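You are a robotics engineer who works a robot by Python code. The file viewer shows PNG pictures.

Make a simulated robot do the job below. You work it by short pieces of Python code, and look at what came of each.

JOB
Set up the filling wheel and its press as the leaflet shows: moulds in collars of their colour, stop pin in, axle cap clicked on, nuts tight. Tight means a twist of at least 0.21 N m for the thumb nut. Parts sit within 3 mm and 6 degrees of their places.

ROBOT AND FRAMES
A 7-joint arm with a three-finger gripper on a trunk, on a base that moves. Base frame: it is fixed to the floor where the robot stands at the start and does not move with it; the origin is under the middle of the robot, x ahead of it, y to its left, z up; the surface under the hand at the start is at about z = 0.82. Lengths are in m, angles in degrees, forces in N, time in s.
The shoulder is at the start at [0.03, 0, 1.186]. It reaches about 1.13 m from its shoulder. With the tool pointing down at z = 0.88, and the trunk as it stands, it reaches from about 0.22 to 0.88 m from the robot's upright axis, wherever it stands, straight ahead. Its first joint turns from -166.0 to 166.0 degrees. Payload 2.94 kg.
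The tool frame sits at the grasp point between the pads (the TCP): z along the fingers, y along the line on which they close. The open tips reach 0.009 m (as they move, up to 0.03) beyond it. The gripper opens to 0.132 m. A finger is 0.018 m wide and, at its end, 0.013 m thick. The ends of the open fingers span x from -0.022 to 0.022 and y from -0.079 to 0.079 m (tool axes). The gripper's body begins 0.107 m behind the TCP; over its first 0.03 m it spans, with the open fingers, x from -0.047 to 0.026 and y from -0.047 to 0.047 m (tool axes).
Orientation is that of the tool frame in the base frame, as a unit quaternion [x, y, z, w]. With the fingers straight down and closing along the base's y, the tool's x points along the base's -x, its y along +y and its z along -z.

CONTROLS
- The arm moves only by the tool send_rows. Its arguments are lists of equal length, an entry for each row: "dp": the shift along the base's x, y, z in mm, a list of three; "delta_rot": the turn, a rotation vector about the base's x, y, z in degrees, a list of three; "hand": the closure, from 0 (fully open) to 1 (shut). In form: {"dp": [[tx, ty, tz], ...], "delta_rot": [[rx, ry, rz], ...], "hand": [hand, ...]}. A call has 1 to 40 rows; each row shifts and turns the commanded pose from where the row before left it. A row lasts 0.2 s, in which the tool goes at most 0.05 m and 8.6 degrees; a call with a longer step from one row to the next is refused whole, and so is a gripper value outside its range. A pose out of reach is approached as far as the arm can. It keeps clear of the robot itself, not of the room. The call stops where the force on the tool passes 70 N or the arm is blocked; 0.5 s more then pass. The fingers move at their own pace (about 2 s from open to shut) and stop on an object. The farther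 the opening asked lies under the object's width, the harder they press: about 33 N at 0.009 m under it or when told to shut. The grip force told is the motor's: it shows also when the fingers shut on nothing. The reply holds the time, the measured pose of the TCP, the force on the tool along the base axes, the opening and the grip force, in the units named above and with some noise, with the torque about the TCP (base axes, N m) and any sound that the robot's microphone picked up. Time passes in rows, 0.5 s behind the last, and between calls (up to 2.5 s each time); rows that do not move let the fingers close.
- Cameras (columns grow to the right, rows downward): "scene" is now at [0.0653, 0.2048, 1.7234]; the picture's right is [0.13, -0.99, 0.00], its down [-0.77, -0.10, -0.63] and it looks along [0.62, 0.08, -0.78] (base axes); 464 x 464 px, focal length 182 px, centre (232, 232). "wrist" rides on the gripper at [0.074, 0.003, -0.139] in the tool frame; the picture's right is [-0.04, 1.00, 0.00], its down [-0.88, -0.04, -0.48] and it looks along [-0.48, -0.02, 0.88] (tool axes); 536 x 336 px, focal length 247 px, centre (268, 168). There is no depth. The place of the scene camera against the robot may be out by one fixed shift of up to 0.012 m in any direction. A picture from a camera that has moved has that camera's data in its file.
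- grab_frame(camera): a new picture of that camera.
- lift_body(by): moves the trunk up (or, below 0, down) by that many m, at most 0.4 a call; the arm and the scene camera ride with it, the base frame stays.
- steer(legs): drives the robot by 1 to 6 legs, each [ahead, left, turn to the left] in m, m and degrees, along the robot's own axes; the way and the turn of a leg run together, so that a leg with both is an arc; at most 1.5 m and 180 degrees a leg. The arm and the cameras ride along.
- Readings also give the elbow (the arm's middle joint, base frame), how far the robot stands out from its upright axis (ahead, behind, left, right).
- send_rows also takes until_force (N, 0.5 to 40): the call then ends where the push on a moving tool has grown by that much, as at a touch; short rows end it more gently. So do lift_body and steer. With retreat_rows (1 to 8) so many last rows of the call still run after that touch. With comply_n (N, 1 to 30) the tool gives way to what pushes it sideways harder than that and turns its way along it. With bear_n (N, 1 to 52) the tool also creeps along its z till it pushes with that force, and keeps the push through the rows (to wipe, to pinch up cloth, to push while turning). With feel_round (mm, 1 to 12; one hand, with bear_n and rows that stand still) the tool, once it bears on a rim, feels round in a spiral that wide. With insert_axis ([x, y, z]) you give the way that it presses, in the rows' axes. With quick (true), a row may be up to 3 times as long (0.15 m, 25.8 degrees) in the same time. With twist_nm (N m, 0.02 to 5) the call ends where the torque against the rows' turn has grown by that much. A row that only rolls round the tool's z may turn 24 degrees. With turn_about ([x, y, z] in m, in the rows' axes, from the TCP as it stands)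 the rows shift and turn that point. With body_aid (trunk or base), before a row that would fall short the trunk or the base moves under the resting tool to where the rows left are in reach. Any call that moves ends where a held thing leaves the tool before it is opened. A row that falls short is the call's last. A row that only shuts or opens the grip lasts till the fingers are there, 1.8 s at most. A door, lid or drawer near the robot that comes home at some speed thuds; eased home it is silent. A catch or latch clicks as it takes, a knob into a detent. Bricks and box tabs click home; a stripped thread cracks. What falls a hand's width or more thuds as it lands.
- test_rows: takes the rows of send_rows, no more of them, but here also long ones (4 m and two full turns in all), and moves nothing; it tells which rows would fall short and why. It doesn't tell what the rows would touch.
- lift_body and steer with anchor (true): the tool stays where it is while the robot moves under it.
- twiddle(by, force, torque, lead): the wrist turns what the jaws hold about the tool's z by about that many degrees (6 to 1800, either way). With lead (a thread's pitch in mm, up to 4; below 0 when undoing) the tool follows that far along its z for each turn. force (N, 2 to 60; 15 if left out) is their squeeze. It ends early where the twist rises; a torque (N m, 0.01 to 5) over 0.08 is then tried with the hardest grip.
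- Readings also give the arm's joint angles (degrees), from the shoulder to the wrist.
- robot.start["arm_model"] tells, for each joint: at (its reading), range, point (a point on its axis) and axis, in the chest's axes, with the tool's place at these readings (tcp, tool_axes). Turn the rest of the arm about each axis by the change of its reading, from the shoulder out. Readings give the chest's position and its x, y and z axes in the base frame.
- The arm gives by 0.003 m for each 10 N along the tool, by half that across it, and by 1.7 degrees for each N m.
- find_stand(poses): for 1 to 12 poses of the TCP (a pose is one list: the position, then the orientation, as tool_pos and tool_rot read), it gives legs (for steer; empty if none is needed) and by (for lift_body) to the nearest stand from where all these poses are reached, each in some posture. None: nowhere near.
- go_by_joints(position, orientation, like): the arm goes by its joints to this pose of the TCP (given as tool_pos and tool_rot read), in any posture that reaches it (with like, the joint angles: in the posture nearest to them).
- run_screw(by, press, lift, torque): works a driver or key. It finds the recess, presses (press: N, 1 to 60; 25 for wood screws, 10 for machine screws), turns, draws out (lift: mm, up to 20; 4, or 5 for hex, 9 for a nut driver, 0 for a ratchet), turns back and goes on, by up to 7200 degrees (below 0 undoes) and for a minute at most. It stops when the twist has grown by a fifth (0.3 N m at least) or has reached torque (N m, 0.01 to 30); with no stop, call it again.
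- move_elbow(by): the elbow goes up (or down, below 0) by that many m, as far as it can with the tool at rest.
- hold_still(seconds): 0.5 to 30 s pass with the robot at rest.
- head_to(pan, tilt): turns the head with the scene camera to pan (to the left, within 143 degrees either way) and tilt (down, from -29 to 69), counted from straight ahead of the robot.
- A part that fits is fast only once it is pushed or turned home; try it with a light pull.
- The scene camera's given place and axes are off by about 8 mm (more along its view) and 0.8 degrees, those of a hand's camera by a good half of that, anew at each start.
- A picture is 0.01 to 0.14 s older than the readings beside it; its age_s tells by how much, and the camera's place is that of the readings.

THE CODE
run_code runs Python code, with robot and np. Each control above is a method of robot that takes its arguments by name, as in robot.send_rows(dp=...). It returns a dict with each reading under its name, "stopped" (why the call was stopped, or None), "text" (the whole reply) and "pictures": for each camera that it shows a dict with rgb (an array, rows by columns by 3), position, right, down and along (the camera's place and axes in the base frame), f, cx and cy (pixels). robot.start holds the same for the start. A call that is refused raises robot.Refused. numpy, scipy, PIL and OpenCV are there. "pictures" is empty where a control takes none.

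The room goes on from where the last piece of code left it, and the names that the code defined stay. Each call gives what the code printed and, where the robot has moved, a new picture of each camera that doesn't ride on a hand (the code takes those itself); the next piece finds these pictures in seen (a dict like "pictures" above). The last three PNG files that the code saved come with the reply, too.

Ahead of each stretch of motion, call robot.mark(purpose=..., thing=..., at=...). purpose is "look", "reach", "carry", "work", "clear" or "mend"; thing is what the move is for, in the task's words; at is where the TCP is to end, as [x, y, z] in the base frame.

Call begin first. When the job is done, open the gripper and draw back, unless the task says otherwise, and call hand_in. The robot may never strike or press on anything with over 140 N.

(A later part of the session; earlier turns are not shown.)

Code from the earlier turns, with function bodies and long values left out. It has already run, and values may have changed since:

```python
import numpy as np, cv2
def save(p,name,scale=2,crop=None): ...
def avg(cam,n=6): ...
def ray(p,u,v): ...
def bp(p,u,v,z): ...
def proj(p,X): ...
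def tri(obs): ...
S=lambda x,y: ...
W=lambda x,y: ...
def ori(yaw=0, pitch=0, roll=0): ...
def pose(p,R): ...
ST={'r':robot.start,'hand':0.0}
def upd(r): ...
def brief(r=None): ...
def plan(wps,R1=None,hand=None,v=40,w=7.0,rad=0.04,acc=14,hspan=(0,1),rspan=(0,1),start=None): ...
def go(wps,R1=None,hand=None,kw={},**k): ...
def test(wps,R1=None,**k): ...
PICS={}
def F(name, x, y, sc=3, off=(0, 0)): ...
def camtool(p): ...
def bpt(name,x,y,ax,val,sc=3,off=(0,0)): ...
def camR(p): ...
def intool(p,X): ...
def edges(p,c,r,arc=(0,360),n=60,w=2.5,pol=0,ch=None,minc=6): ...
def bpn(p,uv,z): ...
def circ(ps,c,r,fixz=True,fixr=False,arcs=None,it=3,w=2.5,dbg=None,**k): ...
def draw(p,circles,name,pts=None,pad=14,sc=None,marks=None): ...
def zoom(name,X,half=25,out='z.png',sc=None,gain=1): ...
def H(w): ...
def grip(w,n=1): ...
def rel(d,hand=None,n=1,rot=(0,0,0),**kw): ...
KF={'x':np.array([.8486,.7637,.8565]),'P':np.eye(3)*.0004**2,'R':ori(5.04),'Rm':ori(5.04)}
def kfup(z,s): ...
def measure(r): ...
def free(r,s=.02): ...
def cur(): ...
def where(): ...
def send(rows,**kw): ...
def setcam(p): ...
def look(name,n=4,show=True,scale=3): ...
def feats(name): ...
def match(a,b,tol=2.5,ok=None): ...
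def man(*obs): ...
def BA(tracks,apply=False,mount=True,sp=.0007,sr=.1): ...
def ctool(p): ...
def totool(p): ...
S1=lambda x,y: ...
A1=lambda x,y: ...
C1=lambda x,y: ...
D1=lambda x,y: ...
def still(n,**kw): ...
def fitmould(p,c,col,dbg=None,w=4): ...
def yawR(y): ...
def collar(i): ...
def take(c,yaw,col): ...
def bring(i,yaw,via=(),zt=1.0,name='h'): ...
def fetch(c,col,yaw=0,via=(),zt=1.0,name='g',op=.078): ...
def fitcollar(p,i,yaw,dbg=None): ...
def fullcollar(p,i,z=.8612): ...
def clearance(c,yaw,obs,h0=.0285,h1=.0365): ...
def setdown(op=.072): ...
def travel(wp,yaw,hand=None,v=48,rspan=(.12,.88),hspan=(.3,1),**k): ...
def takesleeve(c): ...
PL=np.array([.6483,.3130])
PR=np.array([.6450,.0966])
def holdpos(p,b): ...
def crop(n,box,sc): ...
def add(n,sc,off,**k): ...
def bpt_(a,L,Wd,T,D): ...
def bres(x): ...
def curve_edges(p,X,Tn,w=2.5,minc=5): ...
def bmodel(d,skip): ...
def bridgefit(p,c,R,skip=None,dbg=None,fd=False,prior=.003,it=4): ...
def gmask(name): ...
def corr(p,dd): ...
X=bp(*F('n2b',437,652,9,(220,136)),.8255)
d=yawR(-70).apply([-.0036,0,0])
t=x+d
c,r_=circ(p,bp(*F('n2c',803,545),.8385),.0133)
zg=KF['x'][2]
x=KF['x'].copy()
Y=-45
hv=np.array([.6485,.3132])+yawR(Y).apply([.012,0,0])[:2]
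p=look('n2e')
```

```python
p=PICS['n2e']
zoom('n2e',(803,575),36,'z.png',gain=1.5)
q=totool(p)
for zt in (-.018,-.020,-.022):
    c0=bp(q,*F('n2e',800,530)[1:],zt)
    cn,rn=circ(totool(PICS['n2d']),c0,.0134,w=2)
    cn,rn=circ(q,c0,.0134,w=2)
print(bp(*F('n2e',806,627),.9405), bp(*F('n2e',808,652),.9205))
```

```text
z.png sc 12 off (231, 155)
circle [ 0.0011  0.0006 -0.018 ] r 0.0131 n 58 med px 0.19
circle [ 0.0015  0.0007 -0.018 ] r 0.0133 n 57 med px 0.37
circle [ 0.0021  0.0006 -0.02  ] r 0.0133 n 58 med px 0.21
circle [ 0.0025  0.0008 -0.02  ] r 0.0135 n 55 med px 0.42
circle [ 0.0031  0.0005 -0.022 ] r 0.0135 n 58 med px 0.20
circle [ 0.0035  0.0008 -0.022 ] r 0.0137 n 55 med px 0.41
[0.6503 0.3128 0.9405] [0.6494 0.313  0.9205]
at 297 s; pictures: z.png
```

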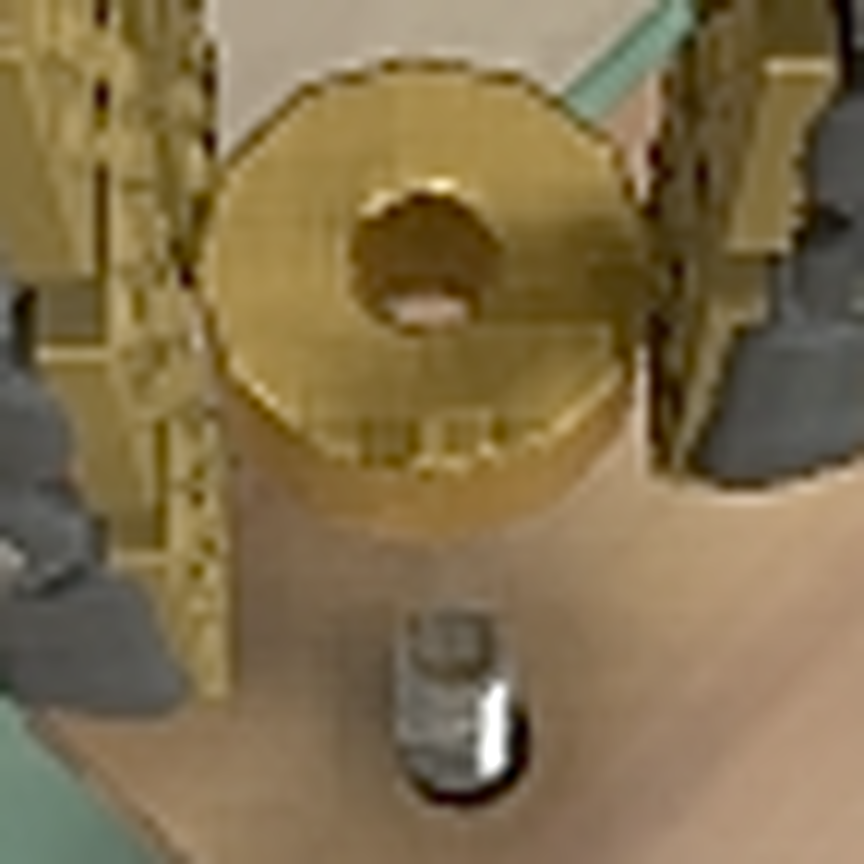

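```python
o=(231,155)
Fz=lambda x,y:F('n2e',x,y,12,o)[1:]
for zb in (-.032,-.033,-.034):
    B=bp(q,*Fz(437,542),zb)
    zs=np.linspace(-.015,-.025,101);T=[bp(q,*Fz(440,468),z) for z in zs];i=np.argmin([abs(t[0]-B[0]) for t in T])
    print(zb,'near edge',B,'top z',zs[i],'hole centre',bp(q,*Fz(426,260),zs[i]))
print('post top',bp(p,*Fz(452,643),.9405),'hole',bp(p,*Fz(462,745),.9205))
print('rel',bp(q,*Fz(452,643),.9405-p['t'][2]),bp(q,*Fz(462,745),.9205-p['t'][2]))
# height of right post / bridge from several views
zoom('n2e',(1200,245),20,'z.png',gain=1.3)
zoom('b13',(785,180),20,'z2.png',gain=1.3)
```

```text
-0.032 near edge [-0.011   0.0006 -0.032 ] top z -0.0203 hole centre [ 0.0023  0.0007 -0.0203]
-0.033 near edge [-0.0106  0.0006 -0.033 ] top z -0.0212 hole centre [ 0.0027  0.0007 -0.0212]
-0.034 near edge [-0.0103  0.0006 -0.034 ] top z -0.0222 hole centre [ 0.0032  0.0007 -0.0222]
post top [0.6505 0.3126 0.9405] hole [0.6495 0.3127 0.9205]
rel [-0.0103 -0.0004 -0.0527] [-0.0112 -0.0011 -0.0727]
z.png sc 22 off (380, 61)
z2.png sc 22 off (241, 40)
at 297 s; pictures: z.png, z2.png
```

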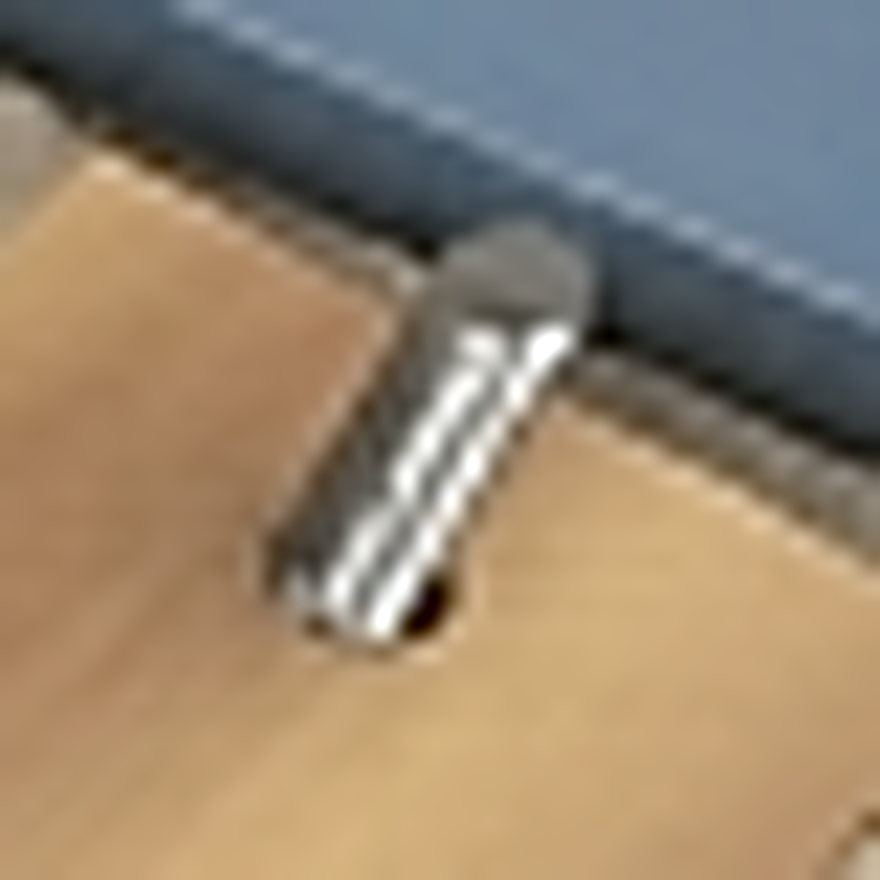

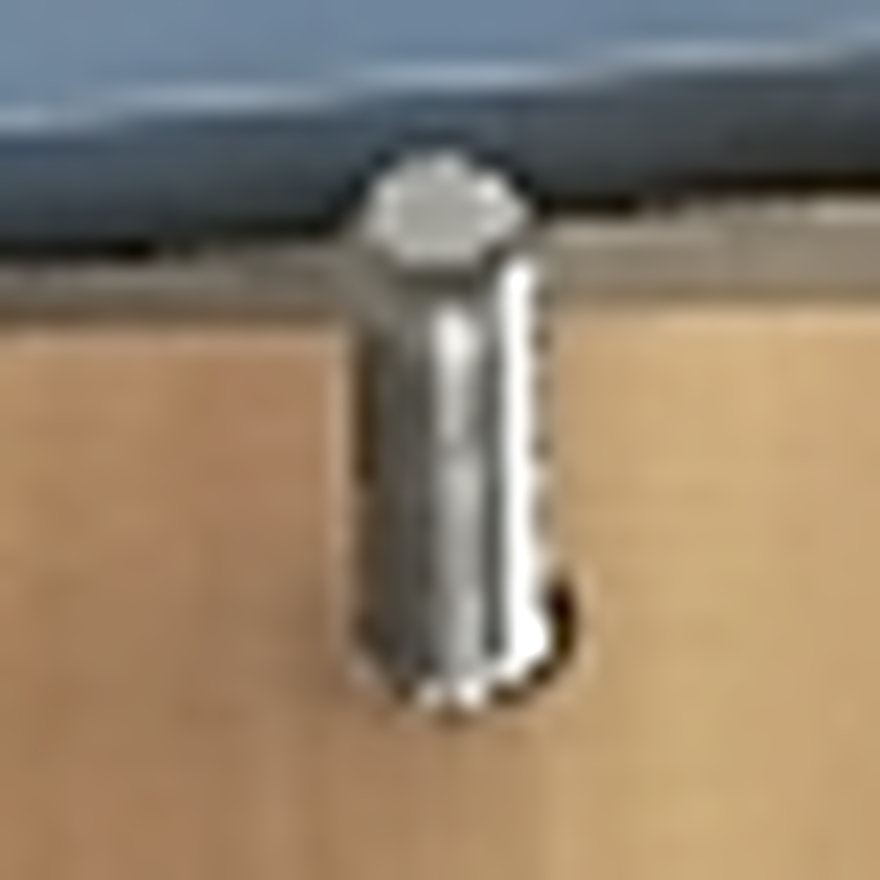

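```python
P=bp(p,*Fz(452,643),.9405)
nb=np.array([.0025,.0007,-.033])
t=P-(holdpos(p,nb)-p['t'])
print(t)
r=go([[t[0],t[1],t[2]+.008],[t[0],t[1],t[2]+.003]],v=8,rad=.006)
r=go([[t[0],t[1],t[2]-.019]],v=3,kw=dict(until_force=4))
p2=look('n2f')
```

```text
[0.6482 0.3137 0.9735]
t 298.4 pos [0.6485, 0.3139, 0.9788] ypr [-45.18  -0.06   0.15] F [0.3, -0.4, -0.2] M [-0.02, 0.02, -0.01] open 0.0273 gf 32.8 stop None
   | joints allow a turn about the tool's z of: [140.0, -190.0]
est [0.6483 0.3139 0.9776] sd [0.4 0.4 0.4] [-45.23  -0.04   0.13]
t 300.6 pos [0.6464, 0.3136, 0.9611] ypr [-45.28   0.     0.  ] F [1.4, -0.5, -0.3] M [-0.06, 0.02, 0.01] open 0.0273 gf 32.9 stop stopped in row 8: the force on the tool changed by as much as was asked; the commanded pose now lies on the row's line, as far along as the tool got
   | joints allow a turn about the tool's z of: [140.0, -190.0]
   | stopped in row 8: the force on the tool changed by as much as was asked; the commanded pose now lies on the row's line, as far along as the tool got
est [0.6474 0.314  0.9605] sd [0.4 0.4 0.6] [-45.22  -0.03   0.01]
at 301 s; pictures: scene, n2f.png
```

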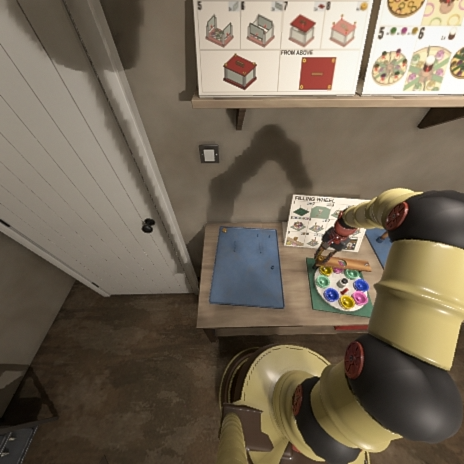

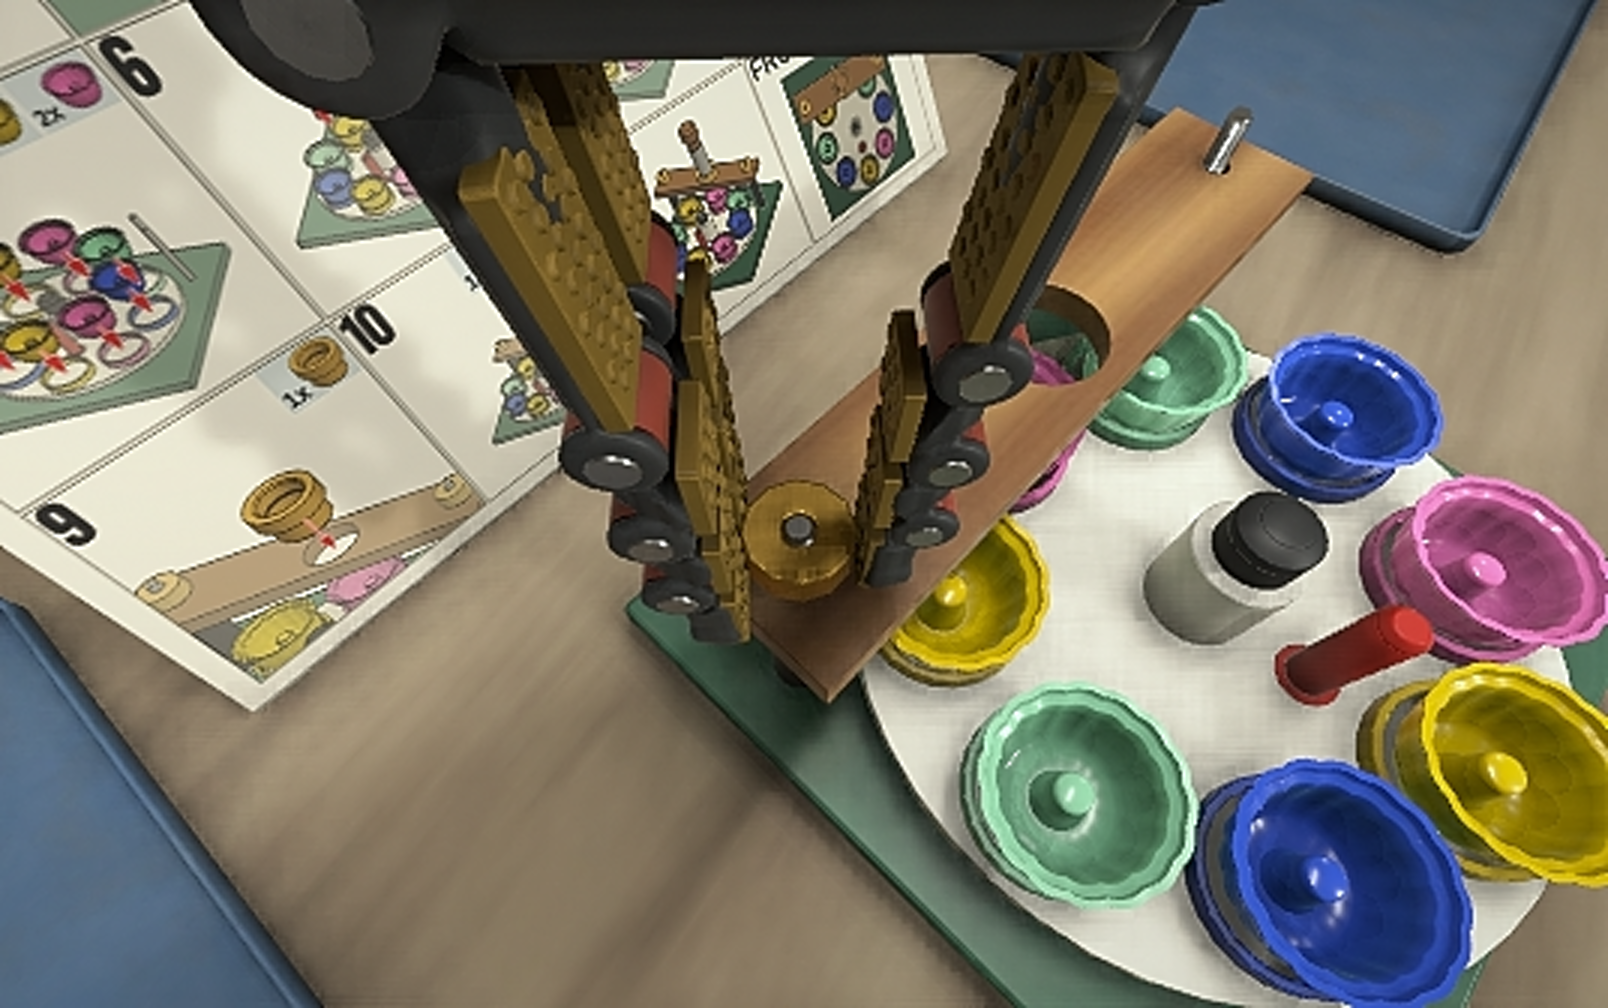

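```python
robot.mark(purpose='work',thing='thumb nut',at=[.6495,.313,.954])
off=yawR(-45.2).apply([.0025,.0007,0])
n=14
rows=dict(dp=[[0,0,-1.0]]+[[0,0,-.035]]*n,delta_rot=[[0,0,0]]+[[0,0,-8.5]]*n,hand=[ST['hand']]*(n+1))
x0=KF['x'].copy()
r=upd(robot.send_rows(**rows,turn_about=off.tolist(),twist_nm=.2))
free(r,.003)
print(r['text'])
p=look('n2g')
```

```text
t 303.9 pos [0.6509, 0.3142, 0.9589] ypr [-164.01   -0.31   -0.27] F [-6.7, 0.2, 3.7] M [-0.06, 0.13, 0.0] open 0.0273 gf 32.7 stop None
   | joints allow a turn about the tool's z of: [20.0, -310.0]
est [0.6501 0.3143 0.9589] sd [0.6 0.6 0.6] [-163.95   -0.36   -0.3 ]
clock: 303.9
tool_pos: [0.6509, 0.3142, 0.9589]
tool_rot: [0.99, 0.139, -0.003, -0.002]
ft_force: [-6.7, 0.2, 3.7]
moment: [-0.06, 0.13, 0.0]
opening: 0.0273
grip_force: 32.7
joint angles: [18.4, 18.1, 33.3, 86.1, 0.0, 42.8, 145.8]
elbow: [0.3537, 0.4094, 1.507]
joints allow a turn about the tool's z of: [20.0, -310.0]
trunk travel left (down, up): [-0.25, 0.29]
robot x, y, heading: [0.0687, 0.4949, -0.0]
stands out: [0.678, 0.298, 0.282, 0.27]
chest position: [0.0726, 0.4946, 1.1854]
chest axes: [[1.0, 0.0041, -0.0034], [-0.0041, 1.0, 0.0004], [0.0034, -0.0004, 1.0]]
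head pan, tilt: [7.5, 50.8]
at 304 s; pictures: scene, n2g.png
```

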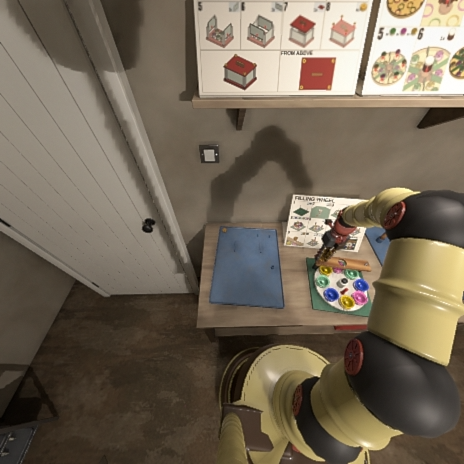

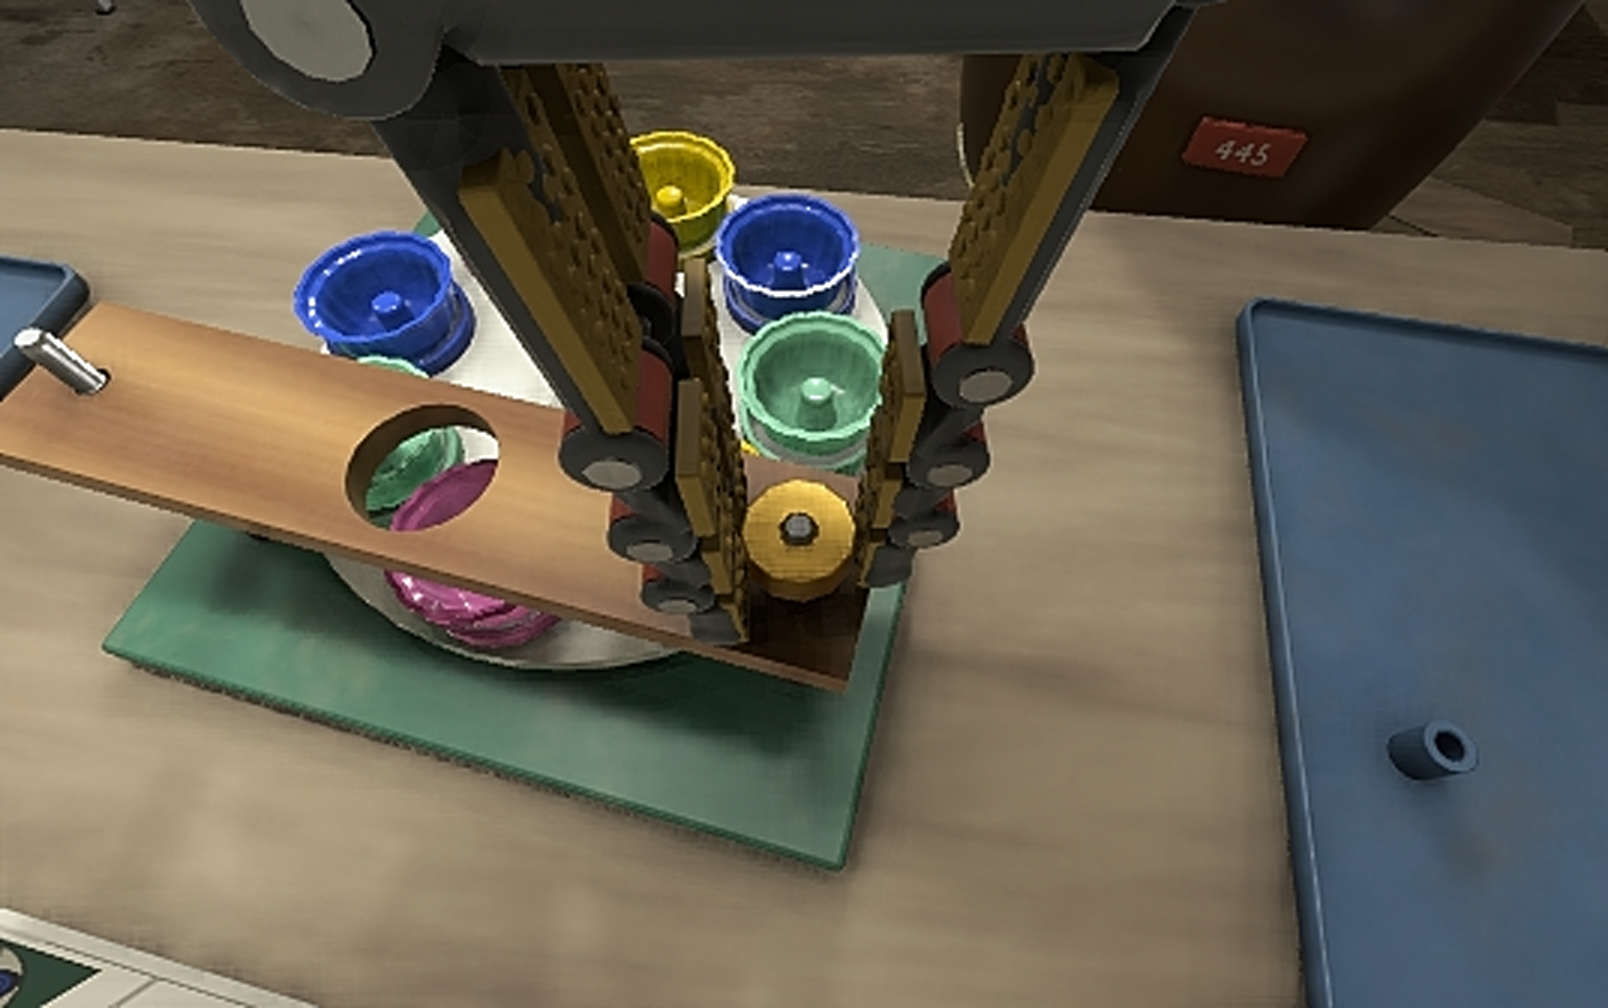

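```python
r=send(dict(dp=[[-.8,0,.8],[0,0,0]],delta_rot=[[0,0,0]]*2,hand=[ST['hand'],H(.037)]))
r=send(dict(dp=[[-1.8,-1.0,0]]+[[0,0,0]]*6,delta_rot=[[0,0,0]]+[[0,0,23]]*6,hand=[ST['hand']]*7))
p=look('n2h',show=False)
r=robot.twiddle(by=720,force=15,torque=.32,lead=1.25)
free(r,.004);ST['hand']=H(r['opening']);print(r['text'])
p=look('n2i')
```

```text
t 305.2 pos [0.6501, 0.314, 0.9598] ypr [-164.02    0.15   -0.21] F [-0.8, -0.9, 0.4] M [-0.01, 0.0, 0.0] open 0.0366 gf 0.1 stop None
   | joints allow a turn about the tool's z of: [20.0, -310.0]
est [0.6497 0.3143 0.9595] sd [0.4 0.4 0.4] [-164.01    0.07   -0.21]
t 307.1 pos [0.6494, 0.3135, 0.9587] ypr [-25.54  -0.09   0.14] F [-0.1, -0.8, -0.2] M [0.01, 0.03, 0.0] open 0.0366 gf 0.0 stop None
   | joints allow a turn about the tool's z of: [160.0, -180.0]
est [0.6485 0.3134 0.9594] sd [0.4 0.4 0.4] [-25.47  -0.08   0.1 ]
t 354.6 pos [0.6486, 0.3122, 0.9564] ypr [-26.6   -0.03   0.36] F [0.1, -0.1, 0.4] M [-0.03, 0.0, 0.01] open 0.0406 gf 0.1 stop None
   | mean force: [-0.13, -0.23, -0.08]
   | fingers rolled: 720.0
   | strokes: 6
est [0.6489 0.3129 0.9568] sd [0.6 0.6 0.6] [-26.58  -0.07   0.37]
clock: 354.6
tool_pos: [0.6486, 0.3122, 0.9564]
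tool_rot: [0.23, 0.973, 0.003, 0.001]
ft_force: [0.1, -0.1, 0.4]
mean force: [-0.13, -0.23, -0.08]
moment: [-0.03, 0.0, 0.01]
opening: 0.0406
grip_force: 0.1
joint angles: [18.8, 17.6, 33.5, 87.1, 0.6, 41.5, 7.6]
elbow: [0.3528, 0.4112, 1.5096]
trunk travel left (down, up): [-0.25, 0.29]
robot x, y, heading: [0.0687, 0.4949, -0.0]
stands out: [0.642, 0.298, 0.282, 0.27]
chest position: [0.0727, 0.4943, 1.186]
chest axes: [[1.0, 0.0042, -0.0047], [-0.0042, 1.0, 0.0005], [0.0048, -0.0005, 1.0]]
head pan, tilt: [7.5, 50.8]
fingers rolled: 720.0
strokes: 6
at 355 s; pictures: scene, n2i.png
```

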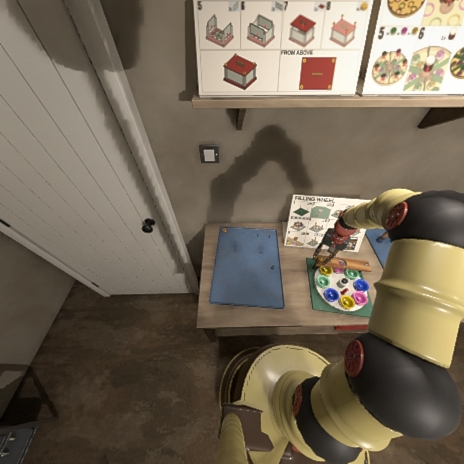

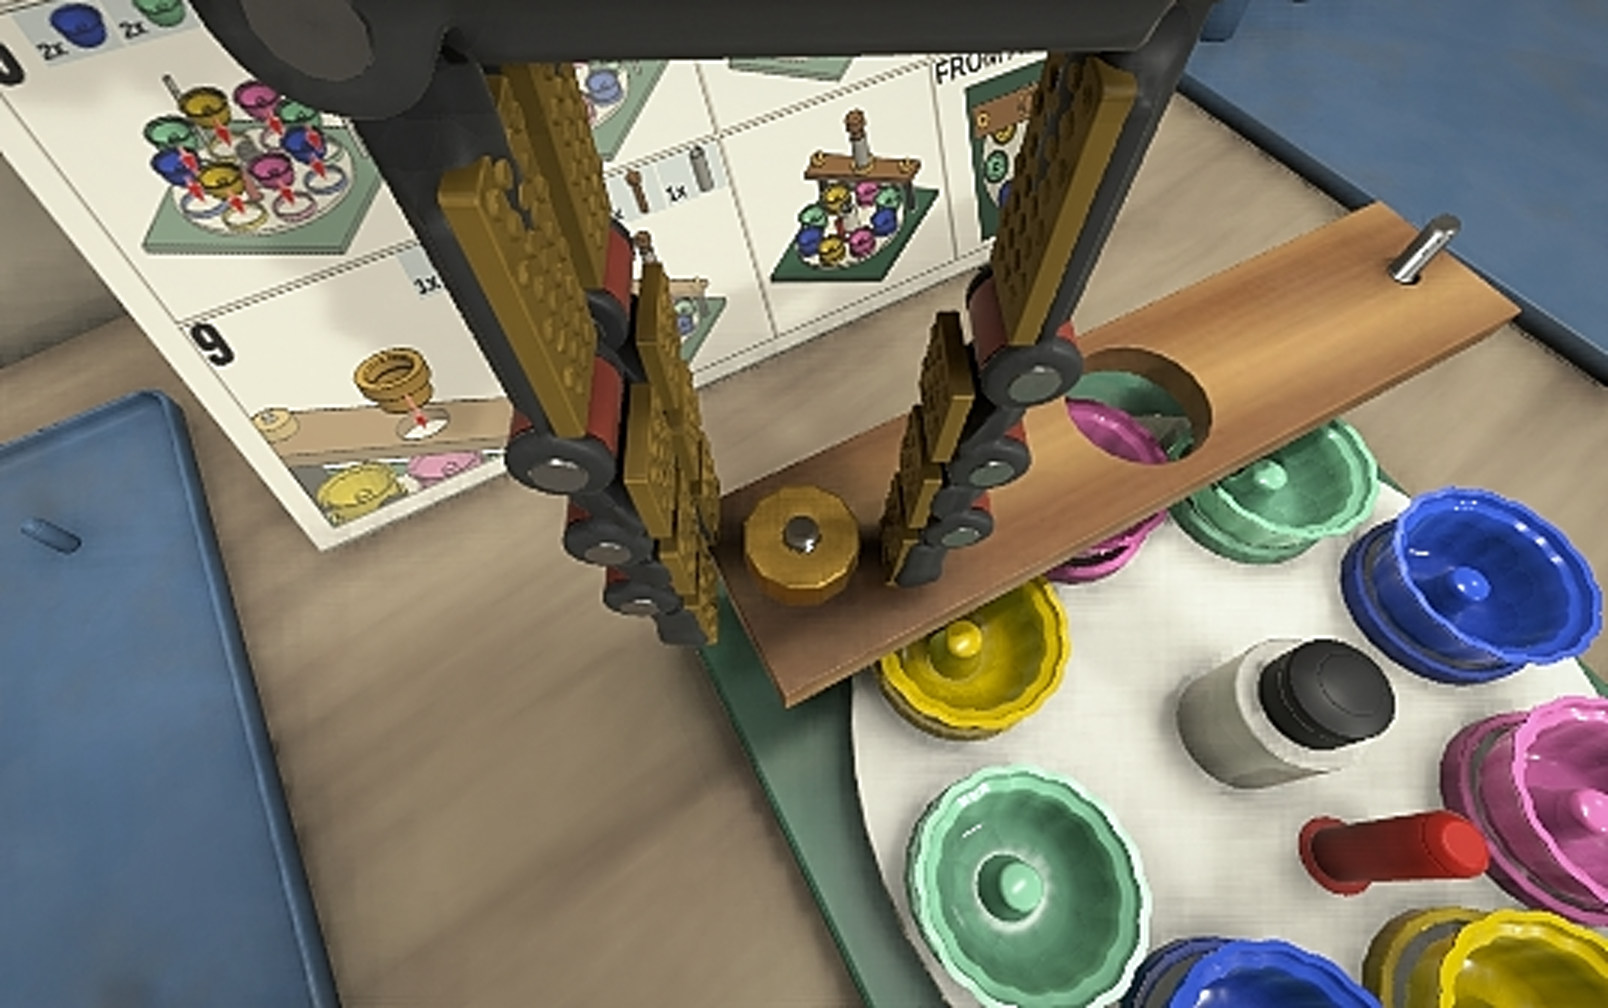

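```python
zoom('n2h',(803,545),26,'z.png',gain=1.5)
zoom('n2i',(803,545),26,'z2.png',gain=1.5)
```

```text
z.png sc 17 off (241, 155)
z2.png sc 17 off (241, 155)
at 355 s; pictures: z.png, z2.png
```

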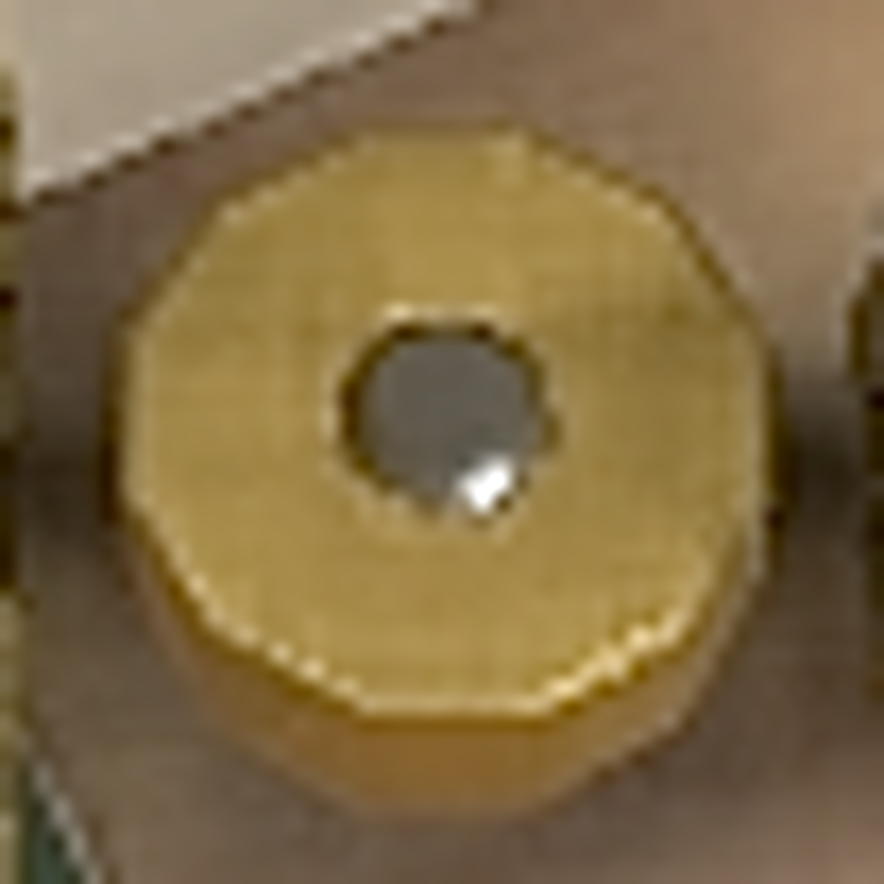

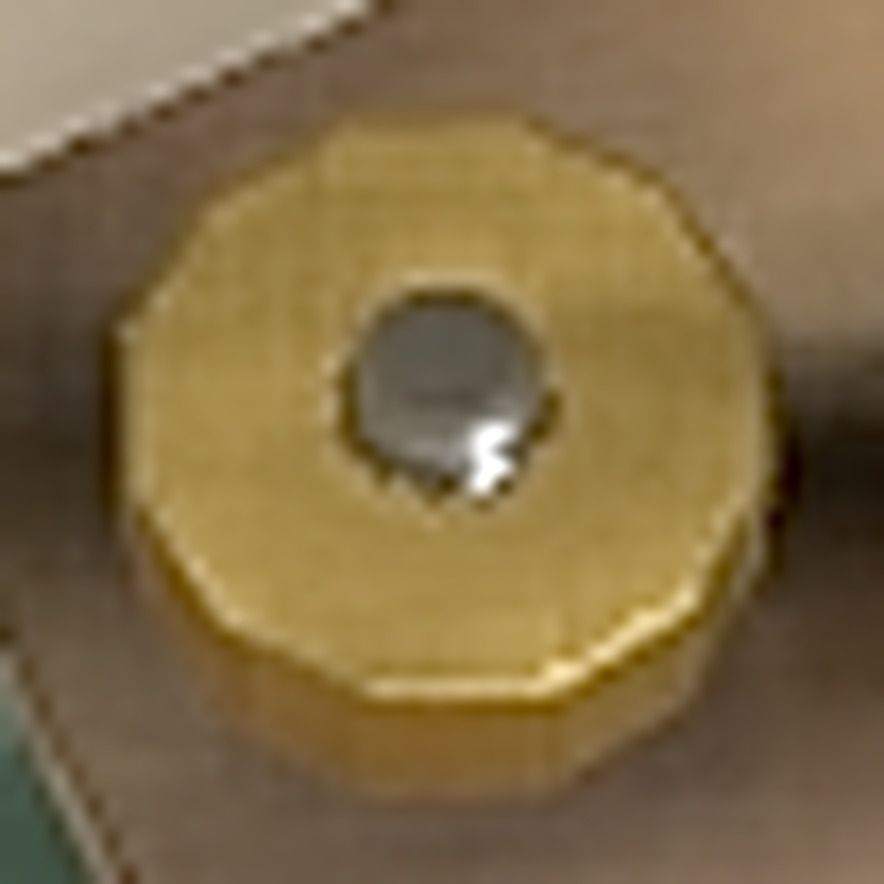

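```python
r=robot.twiddle(by=1500,force=15,torque=.32,lead=1.25)
free(r,.004);ST['hand']=H(r['opening']);print(r['text'])
p=look('n2j')
```

```text
t 379.6 pos [0.6488, 0.3128, 0.9546] ypr [-57.64   0.27   0.25] F [-0.5, -0.4, 0.2] M [0.0, 0.03, 0.0] open 0.0406 gf 0.1 stop the twist at the wrist rose to the torque asked for
   | mean force: [0.38, 0.39, -0.2]
   | fingers rolled: 244.0
   | strokes: 4
   | stopped: the twist at the wrist rose to the torque asked for
est [0.6484 0.313  0.9552] sd [0.6 0.6 0.6] [-57.58   0.19   0.17]
clock: 379.6
tool_pos: [0.6488, 0.3128, 0.9546]
tool_rot: [0.482, 0.876, 0.003, -0.001]
ft_force: [-0.5, -0.4, 0.2]
mean force: [0.38, 0.39, -0.2]
moment: [0.0, 0.03, 0.0]
opening: 0.0406
grip_force: 0.1
joint angles: [18.7, 17.7, 33.5, 87.1, 0.4, 41.5, 38.8]
elbow: [0.3511, 0.4081, 1.5058]
trunk travel left (down, up): [-0.25, 0.29]
robot x, y, heading: [0.0687, 0.4949, -0.0]
stands out: [0.642, 0.298, 0.282, 0.27]
chest position: [0.0727, 0.4943, 1.186]
chest axes: [[1.0, 0.0042, -0.0048], [-0.0042, 1.0, 0.0005], [0.0048, -0.0005, 1.0]]
head pan, tilt: [7.5, 50.8]
fingers rolled: 244.0
strokes: 4
stopped: the twist at the wrist rose to the torque asked for
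at 380 s; pictures: scene, n2j.png
```

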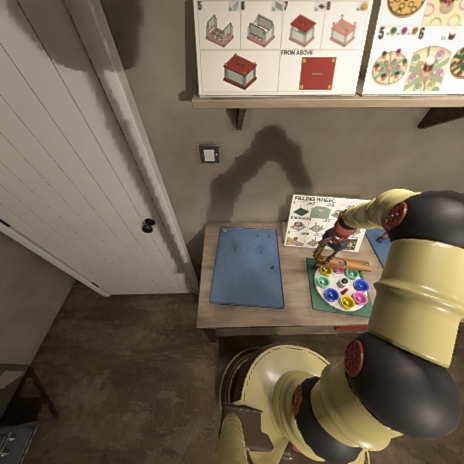

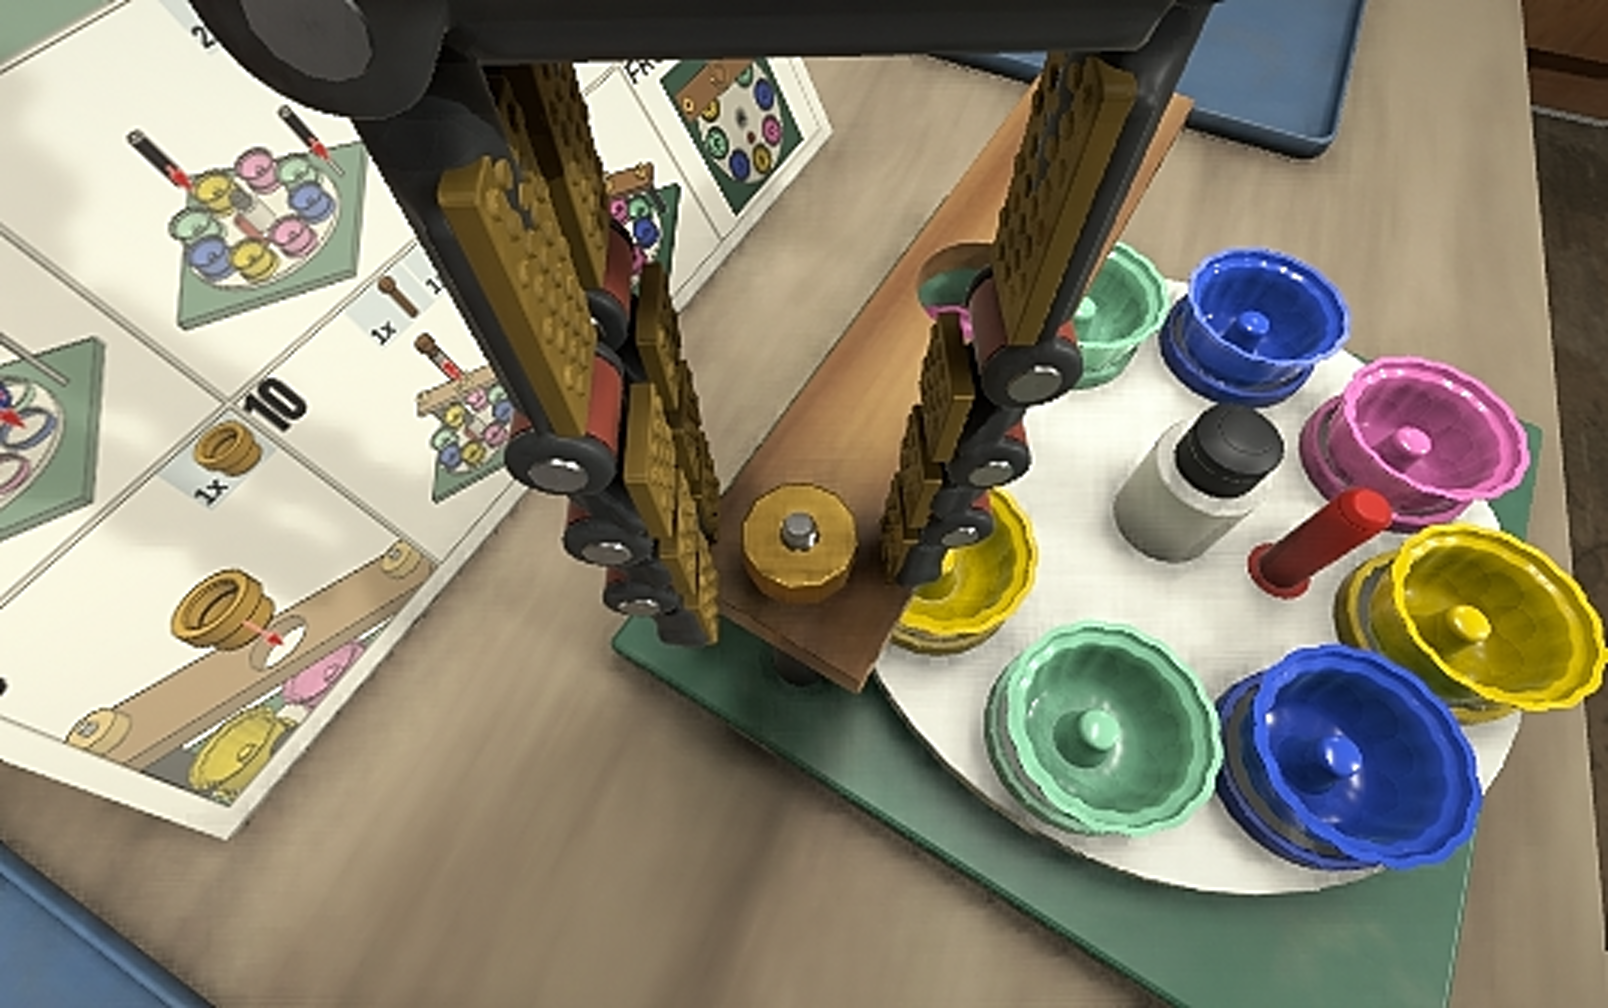

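```python
N1=np.array([.849,.825,.8385])
L=[]
for k,q in PICS.items():
    try:
        d=N1-q['position']
        if d@q['along']<=0: continue
        u,v=proj(q,N1)
        if 10<u<526 and 10<v<326: L.append((round(np.linalg.norm(d),3),k,int(u),int(v)))
    except Exception as e: pass
print(sorted(L)[:8])
k=sorted(L)[0][1];zoom(k,N1,40,'z.png',gain=1.5)
```

```text
[(np.float64(0.185), 'a4', 356, 164), (np.float64(0.185), 'a5', 354, 161), (np.float64(0.191), 'e2', 118, 109), (np.float64(0.191), 'e3', 116, 109), (np.float64(0.214), 'a2', 342, 146), (np.float64(0.214), 'a3', 342, 146), (np.float64(0.224), 'e1', 143, 97), (np.float64(0.292), 'a1', 321, 151)]
z.png sc 11 off (139, 131)
at 380 s; pictures: z.png
```

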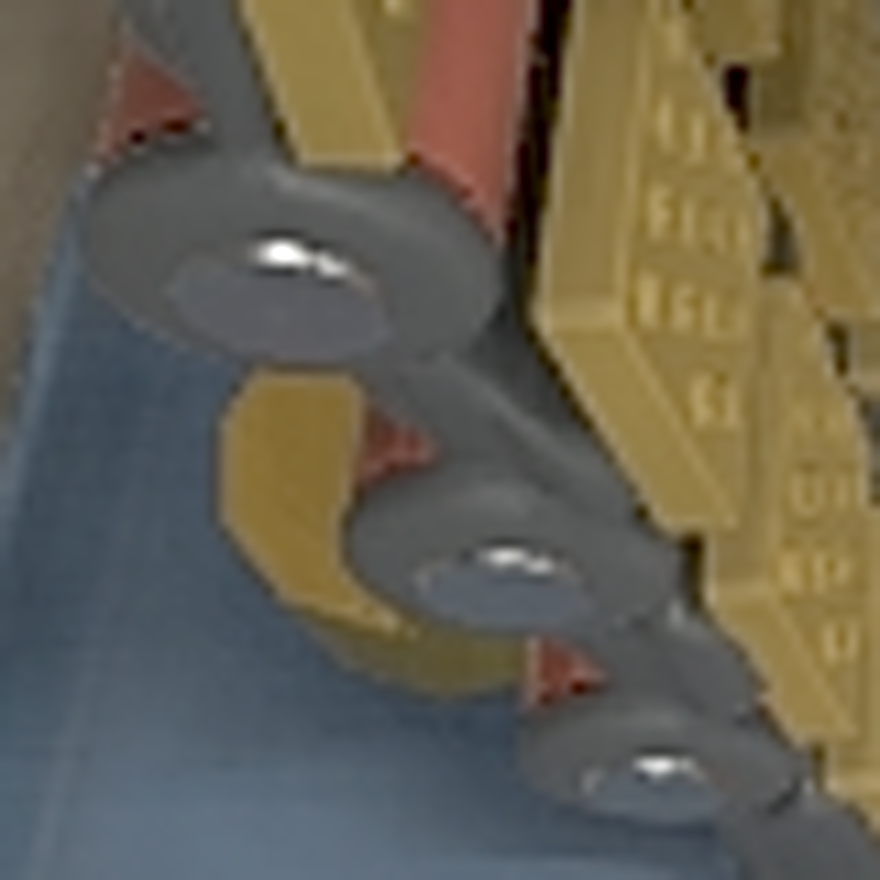

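```python
zoom('e2',N1,55,'z.png',gain=1.5);zoom('e1',N1,55,'z2.png',gain=1.5);zoom('a1',N1,45,'z3.png',gain=1.5)
for k in('e2','e1','a1'): print(k,PICS[k]['t'],PICS[k]['base'])
```

```text
z.png sc 8 off (362, 171)
z2.png sc 8 off (337, 183)
z3.png sc 10 off (169, 139)
e2 [0.7463 0.8296 0.8601] [0.054, 0.5627, 0.3]
e1 [0.746  0.8286 0.8982] [0.054, 0.5628, 0.3]
a1 [0.8098 0.7611 0.9605] [0.054, 0.5627, 0.3]
at 380 s; pictures: z.png, z2.png, z3.png
```

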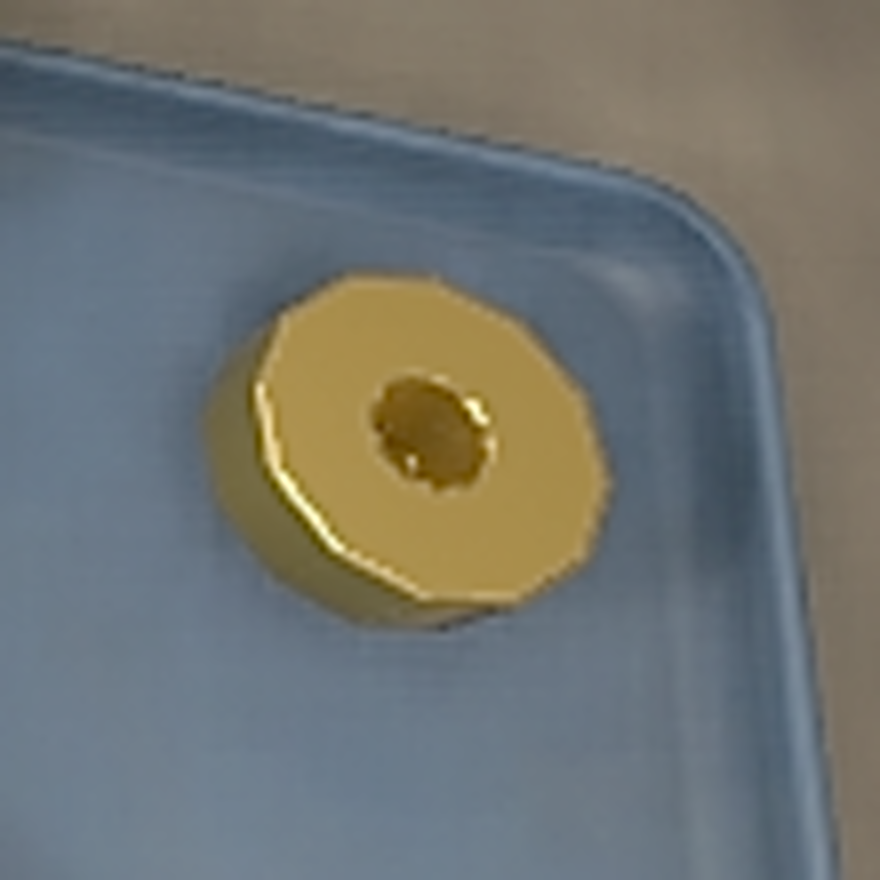

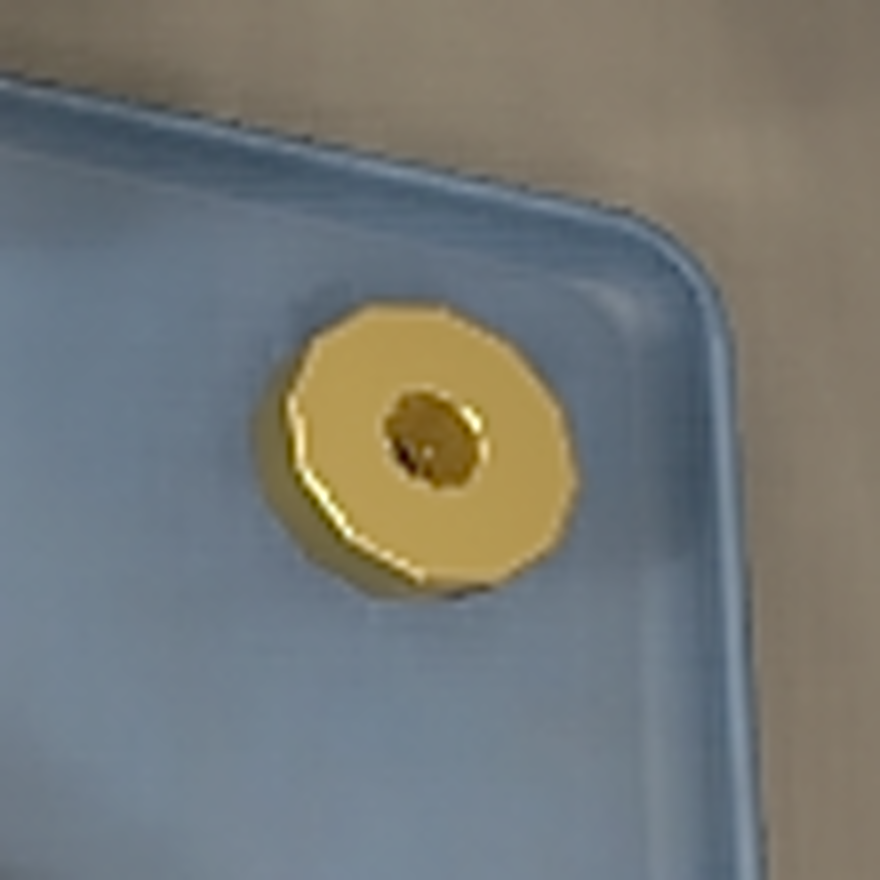

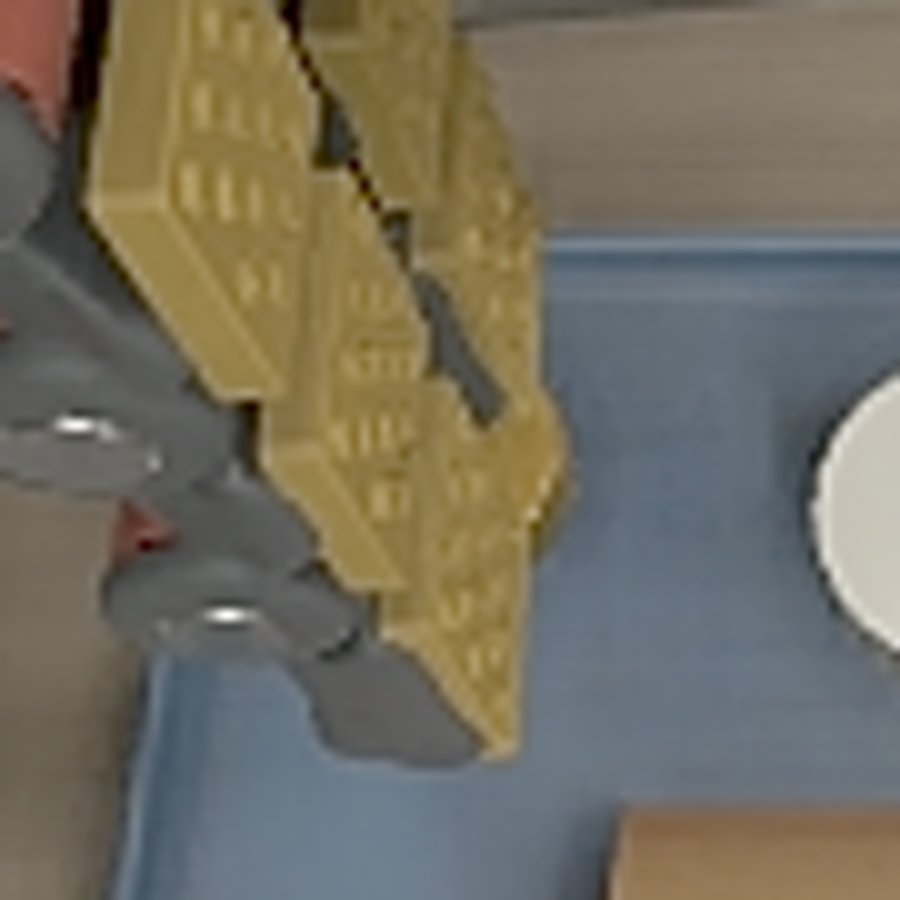

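```python
for k,o,pts in (('e2',(362,171),dict(c=(433,432),A=[(20,50),(600,178)],B=[(770,400),(822,850)],Af=[(20,135),(560,255)],Bf=[(650,400),(695,850)])),
                ('e1',(337,183),dict(c=(436,438),A=[(20,85),(600,210)],B=[(722,400),(750,850)],Af=[(20,150),(560,280)],Bf=[(632,400),(645,850)]))):
    c=bp(*F(k,*pts['c'],8,o),.8378);print(k,c)
    for nm,z in (('A',.8335),('B',.8335),('Af',.8255),('Bf',.8255)):
        a,b=[bp(*F(k,*t,8,o),z)[:2] for t in pts[nm]];d=(b-a)/np.linalg.norm(b-a);n=np.array([-d[1],d[0]])
        print(' ',nm,a,b,'dist',abs((c[:2]-a)@n).round(4),'dir',np.degrees(np.arctan2(d[1],d[0])).round(1))
    q=PICS[k];cc,rr=circ(q,c,.0133)
    E=edges(q,cc,rr,n=120,w=1.5);X=bpn(q,E,.8378)[:,:2]-cc[:2];th=np.arctan2(X[:,1],X[:,0]);R_=np.linalg.norm(X,axis=1)
    print('  vertex angle mod 30',np.degrees(np.angle(((R_-R_.mean())*np.exp(12j*th)).sum())/12)%30)
```

```text
e2 [0.8484 0.8259 0.8378]
  A [0.8137 0.8541] [0.8647 0.8557] dist 0.0293 dir 1.8
  B [0.8779 0.8386] [0.8793 0.8027] dist 0.0299 dir -87.7
  Af [0.8168 0.8498] [0.8657 0.8515] dist 0.025 dir 2.0
  Bf [0.873  0.8396] [0.875 0.802] dist 0.0253 dir -87.0
circle [0.8481 0.8256 0.8378] r 0.0135 n 60 med px 0.20
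  vertex angle mod 30 29.45403092806614
e1 [0.8488 0.8256 0.8378]
  A [0.8046 0.8535] [0.8661 0.8566] dist 0.0301 dir 2.8
  B [0.8783 0.8391] [0.8802 0.7968] dist 0.0301 dir -87.3
  Af [0.8072 0.8495] [0.8659 0.8511] dist 0.0251 dir 1.5
  Bf [0.8735 0.8398] [0.8751 0.7957] dist 0.0252 dir -88.0
circle [0.8483 0.8251 0.8378] r 0.0135 n 60 med px 0.17
  vertex angle mod 30 28.52706120526224
at 380 s; pictures: none, as the robot has not moved
```

```python
x=KF['x'].copy()
robot.mark(purpose='reach',thing='second thumb nut',at=[.8485,.8235,.859])
r=travel([[x[0],x[1],1.0],[.78,.72,1.0],[.8485,.8235,.93],[.8485,.8235,.882]],2,hand=H(.032),hspan=(.3,1),rspan=(.12,.7))
p=look('n1a')
```

```text
t 384.4 pos [0.8479, 0.8222, 0.8799] ypr [ 1.72 -0.23  0.23] F [-1.0, 0.3, 0.0] M [-0.02, 0.01, 0.01] open 0.0316 gf 0.0 stop None
   | joints allow a turn about the tool's z of: [150.0, -190.0]
est [0.8482 0.8228 0.881 ] sd [0.6 0.6 0.6] [ 1.69 -0.22  0.18]
at 384 s; pictures: scene, n1a.png
```

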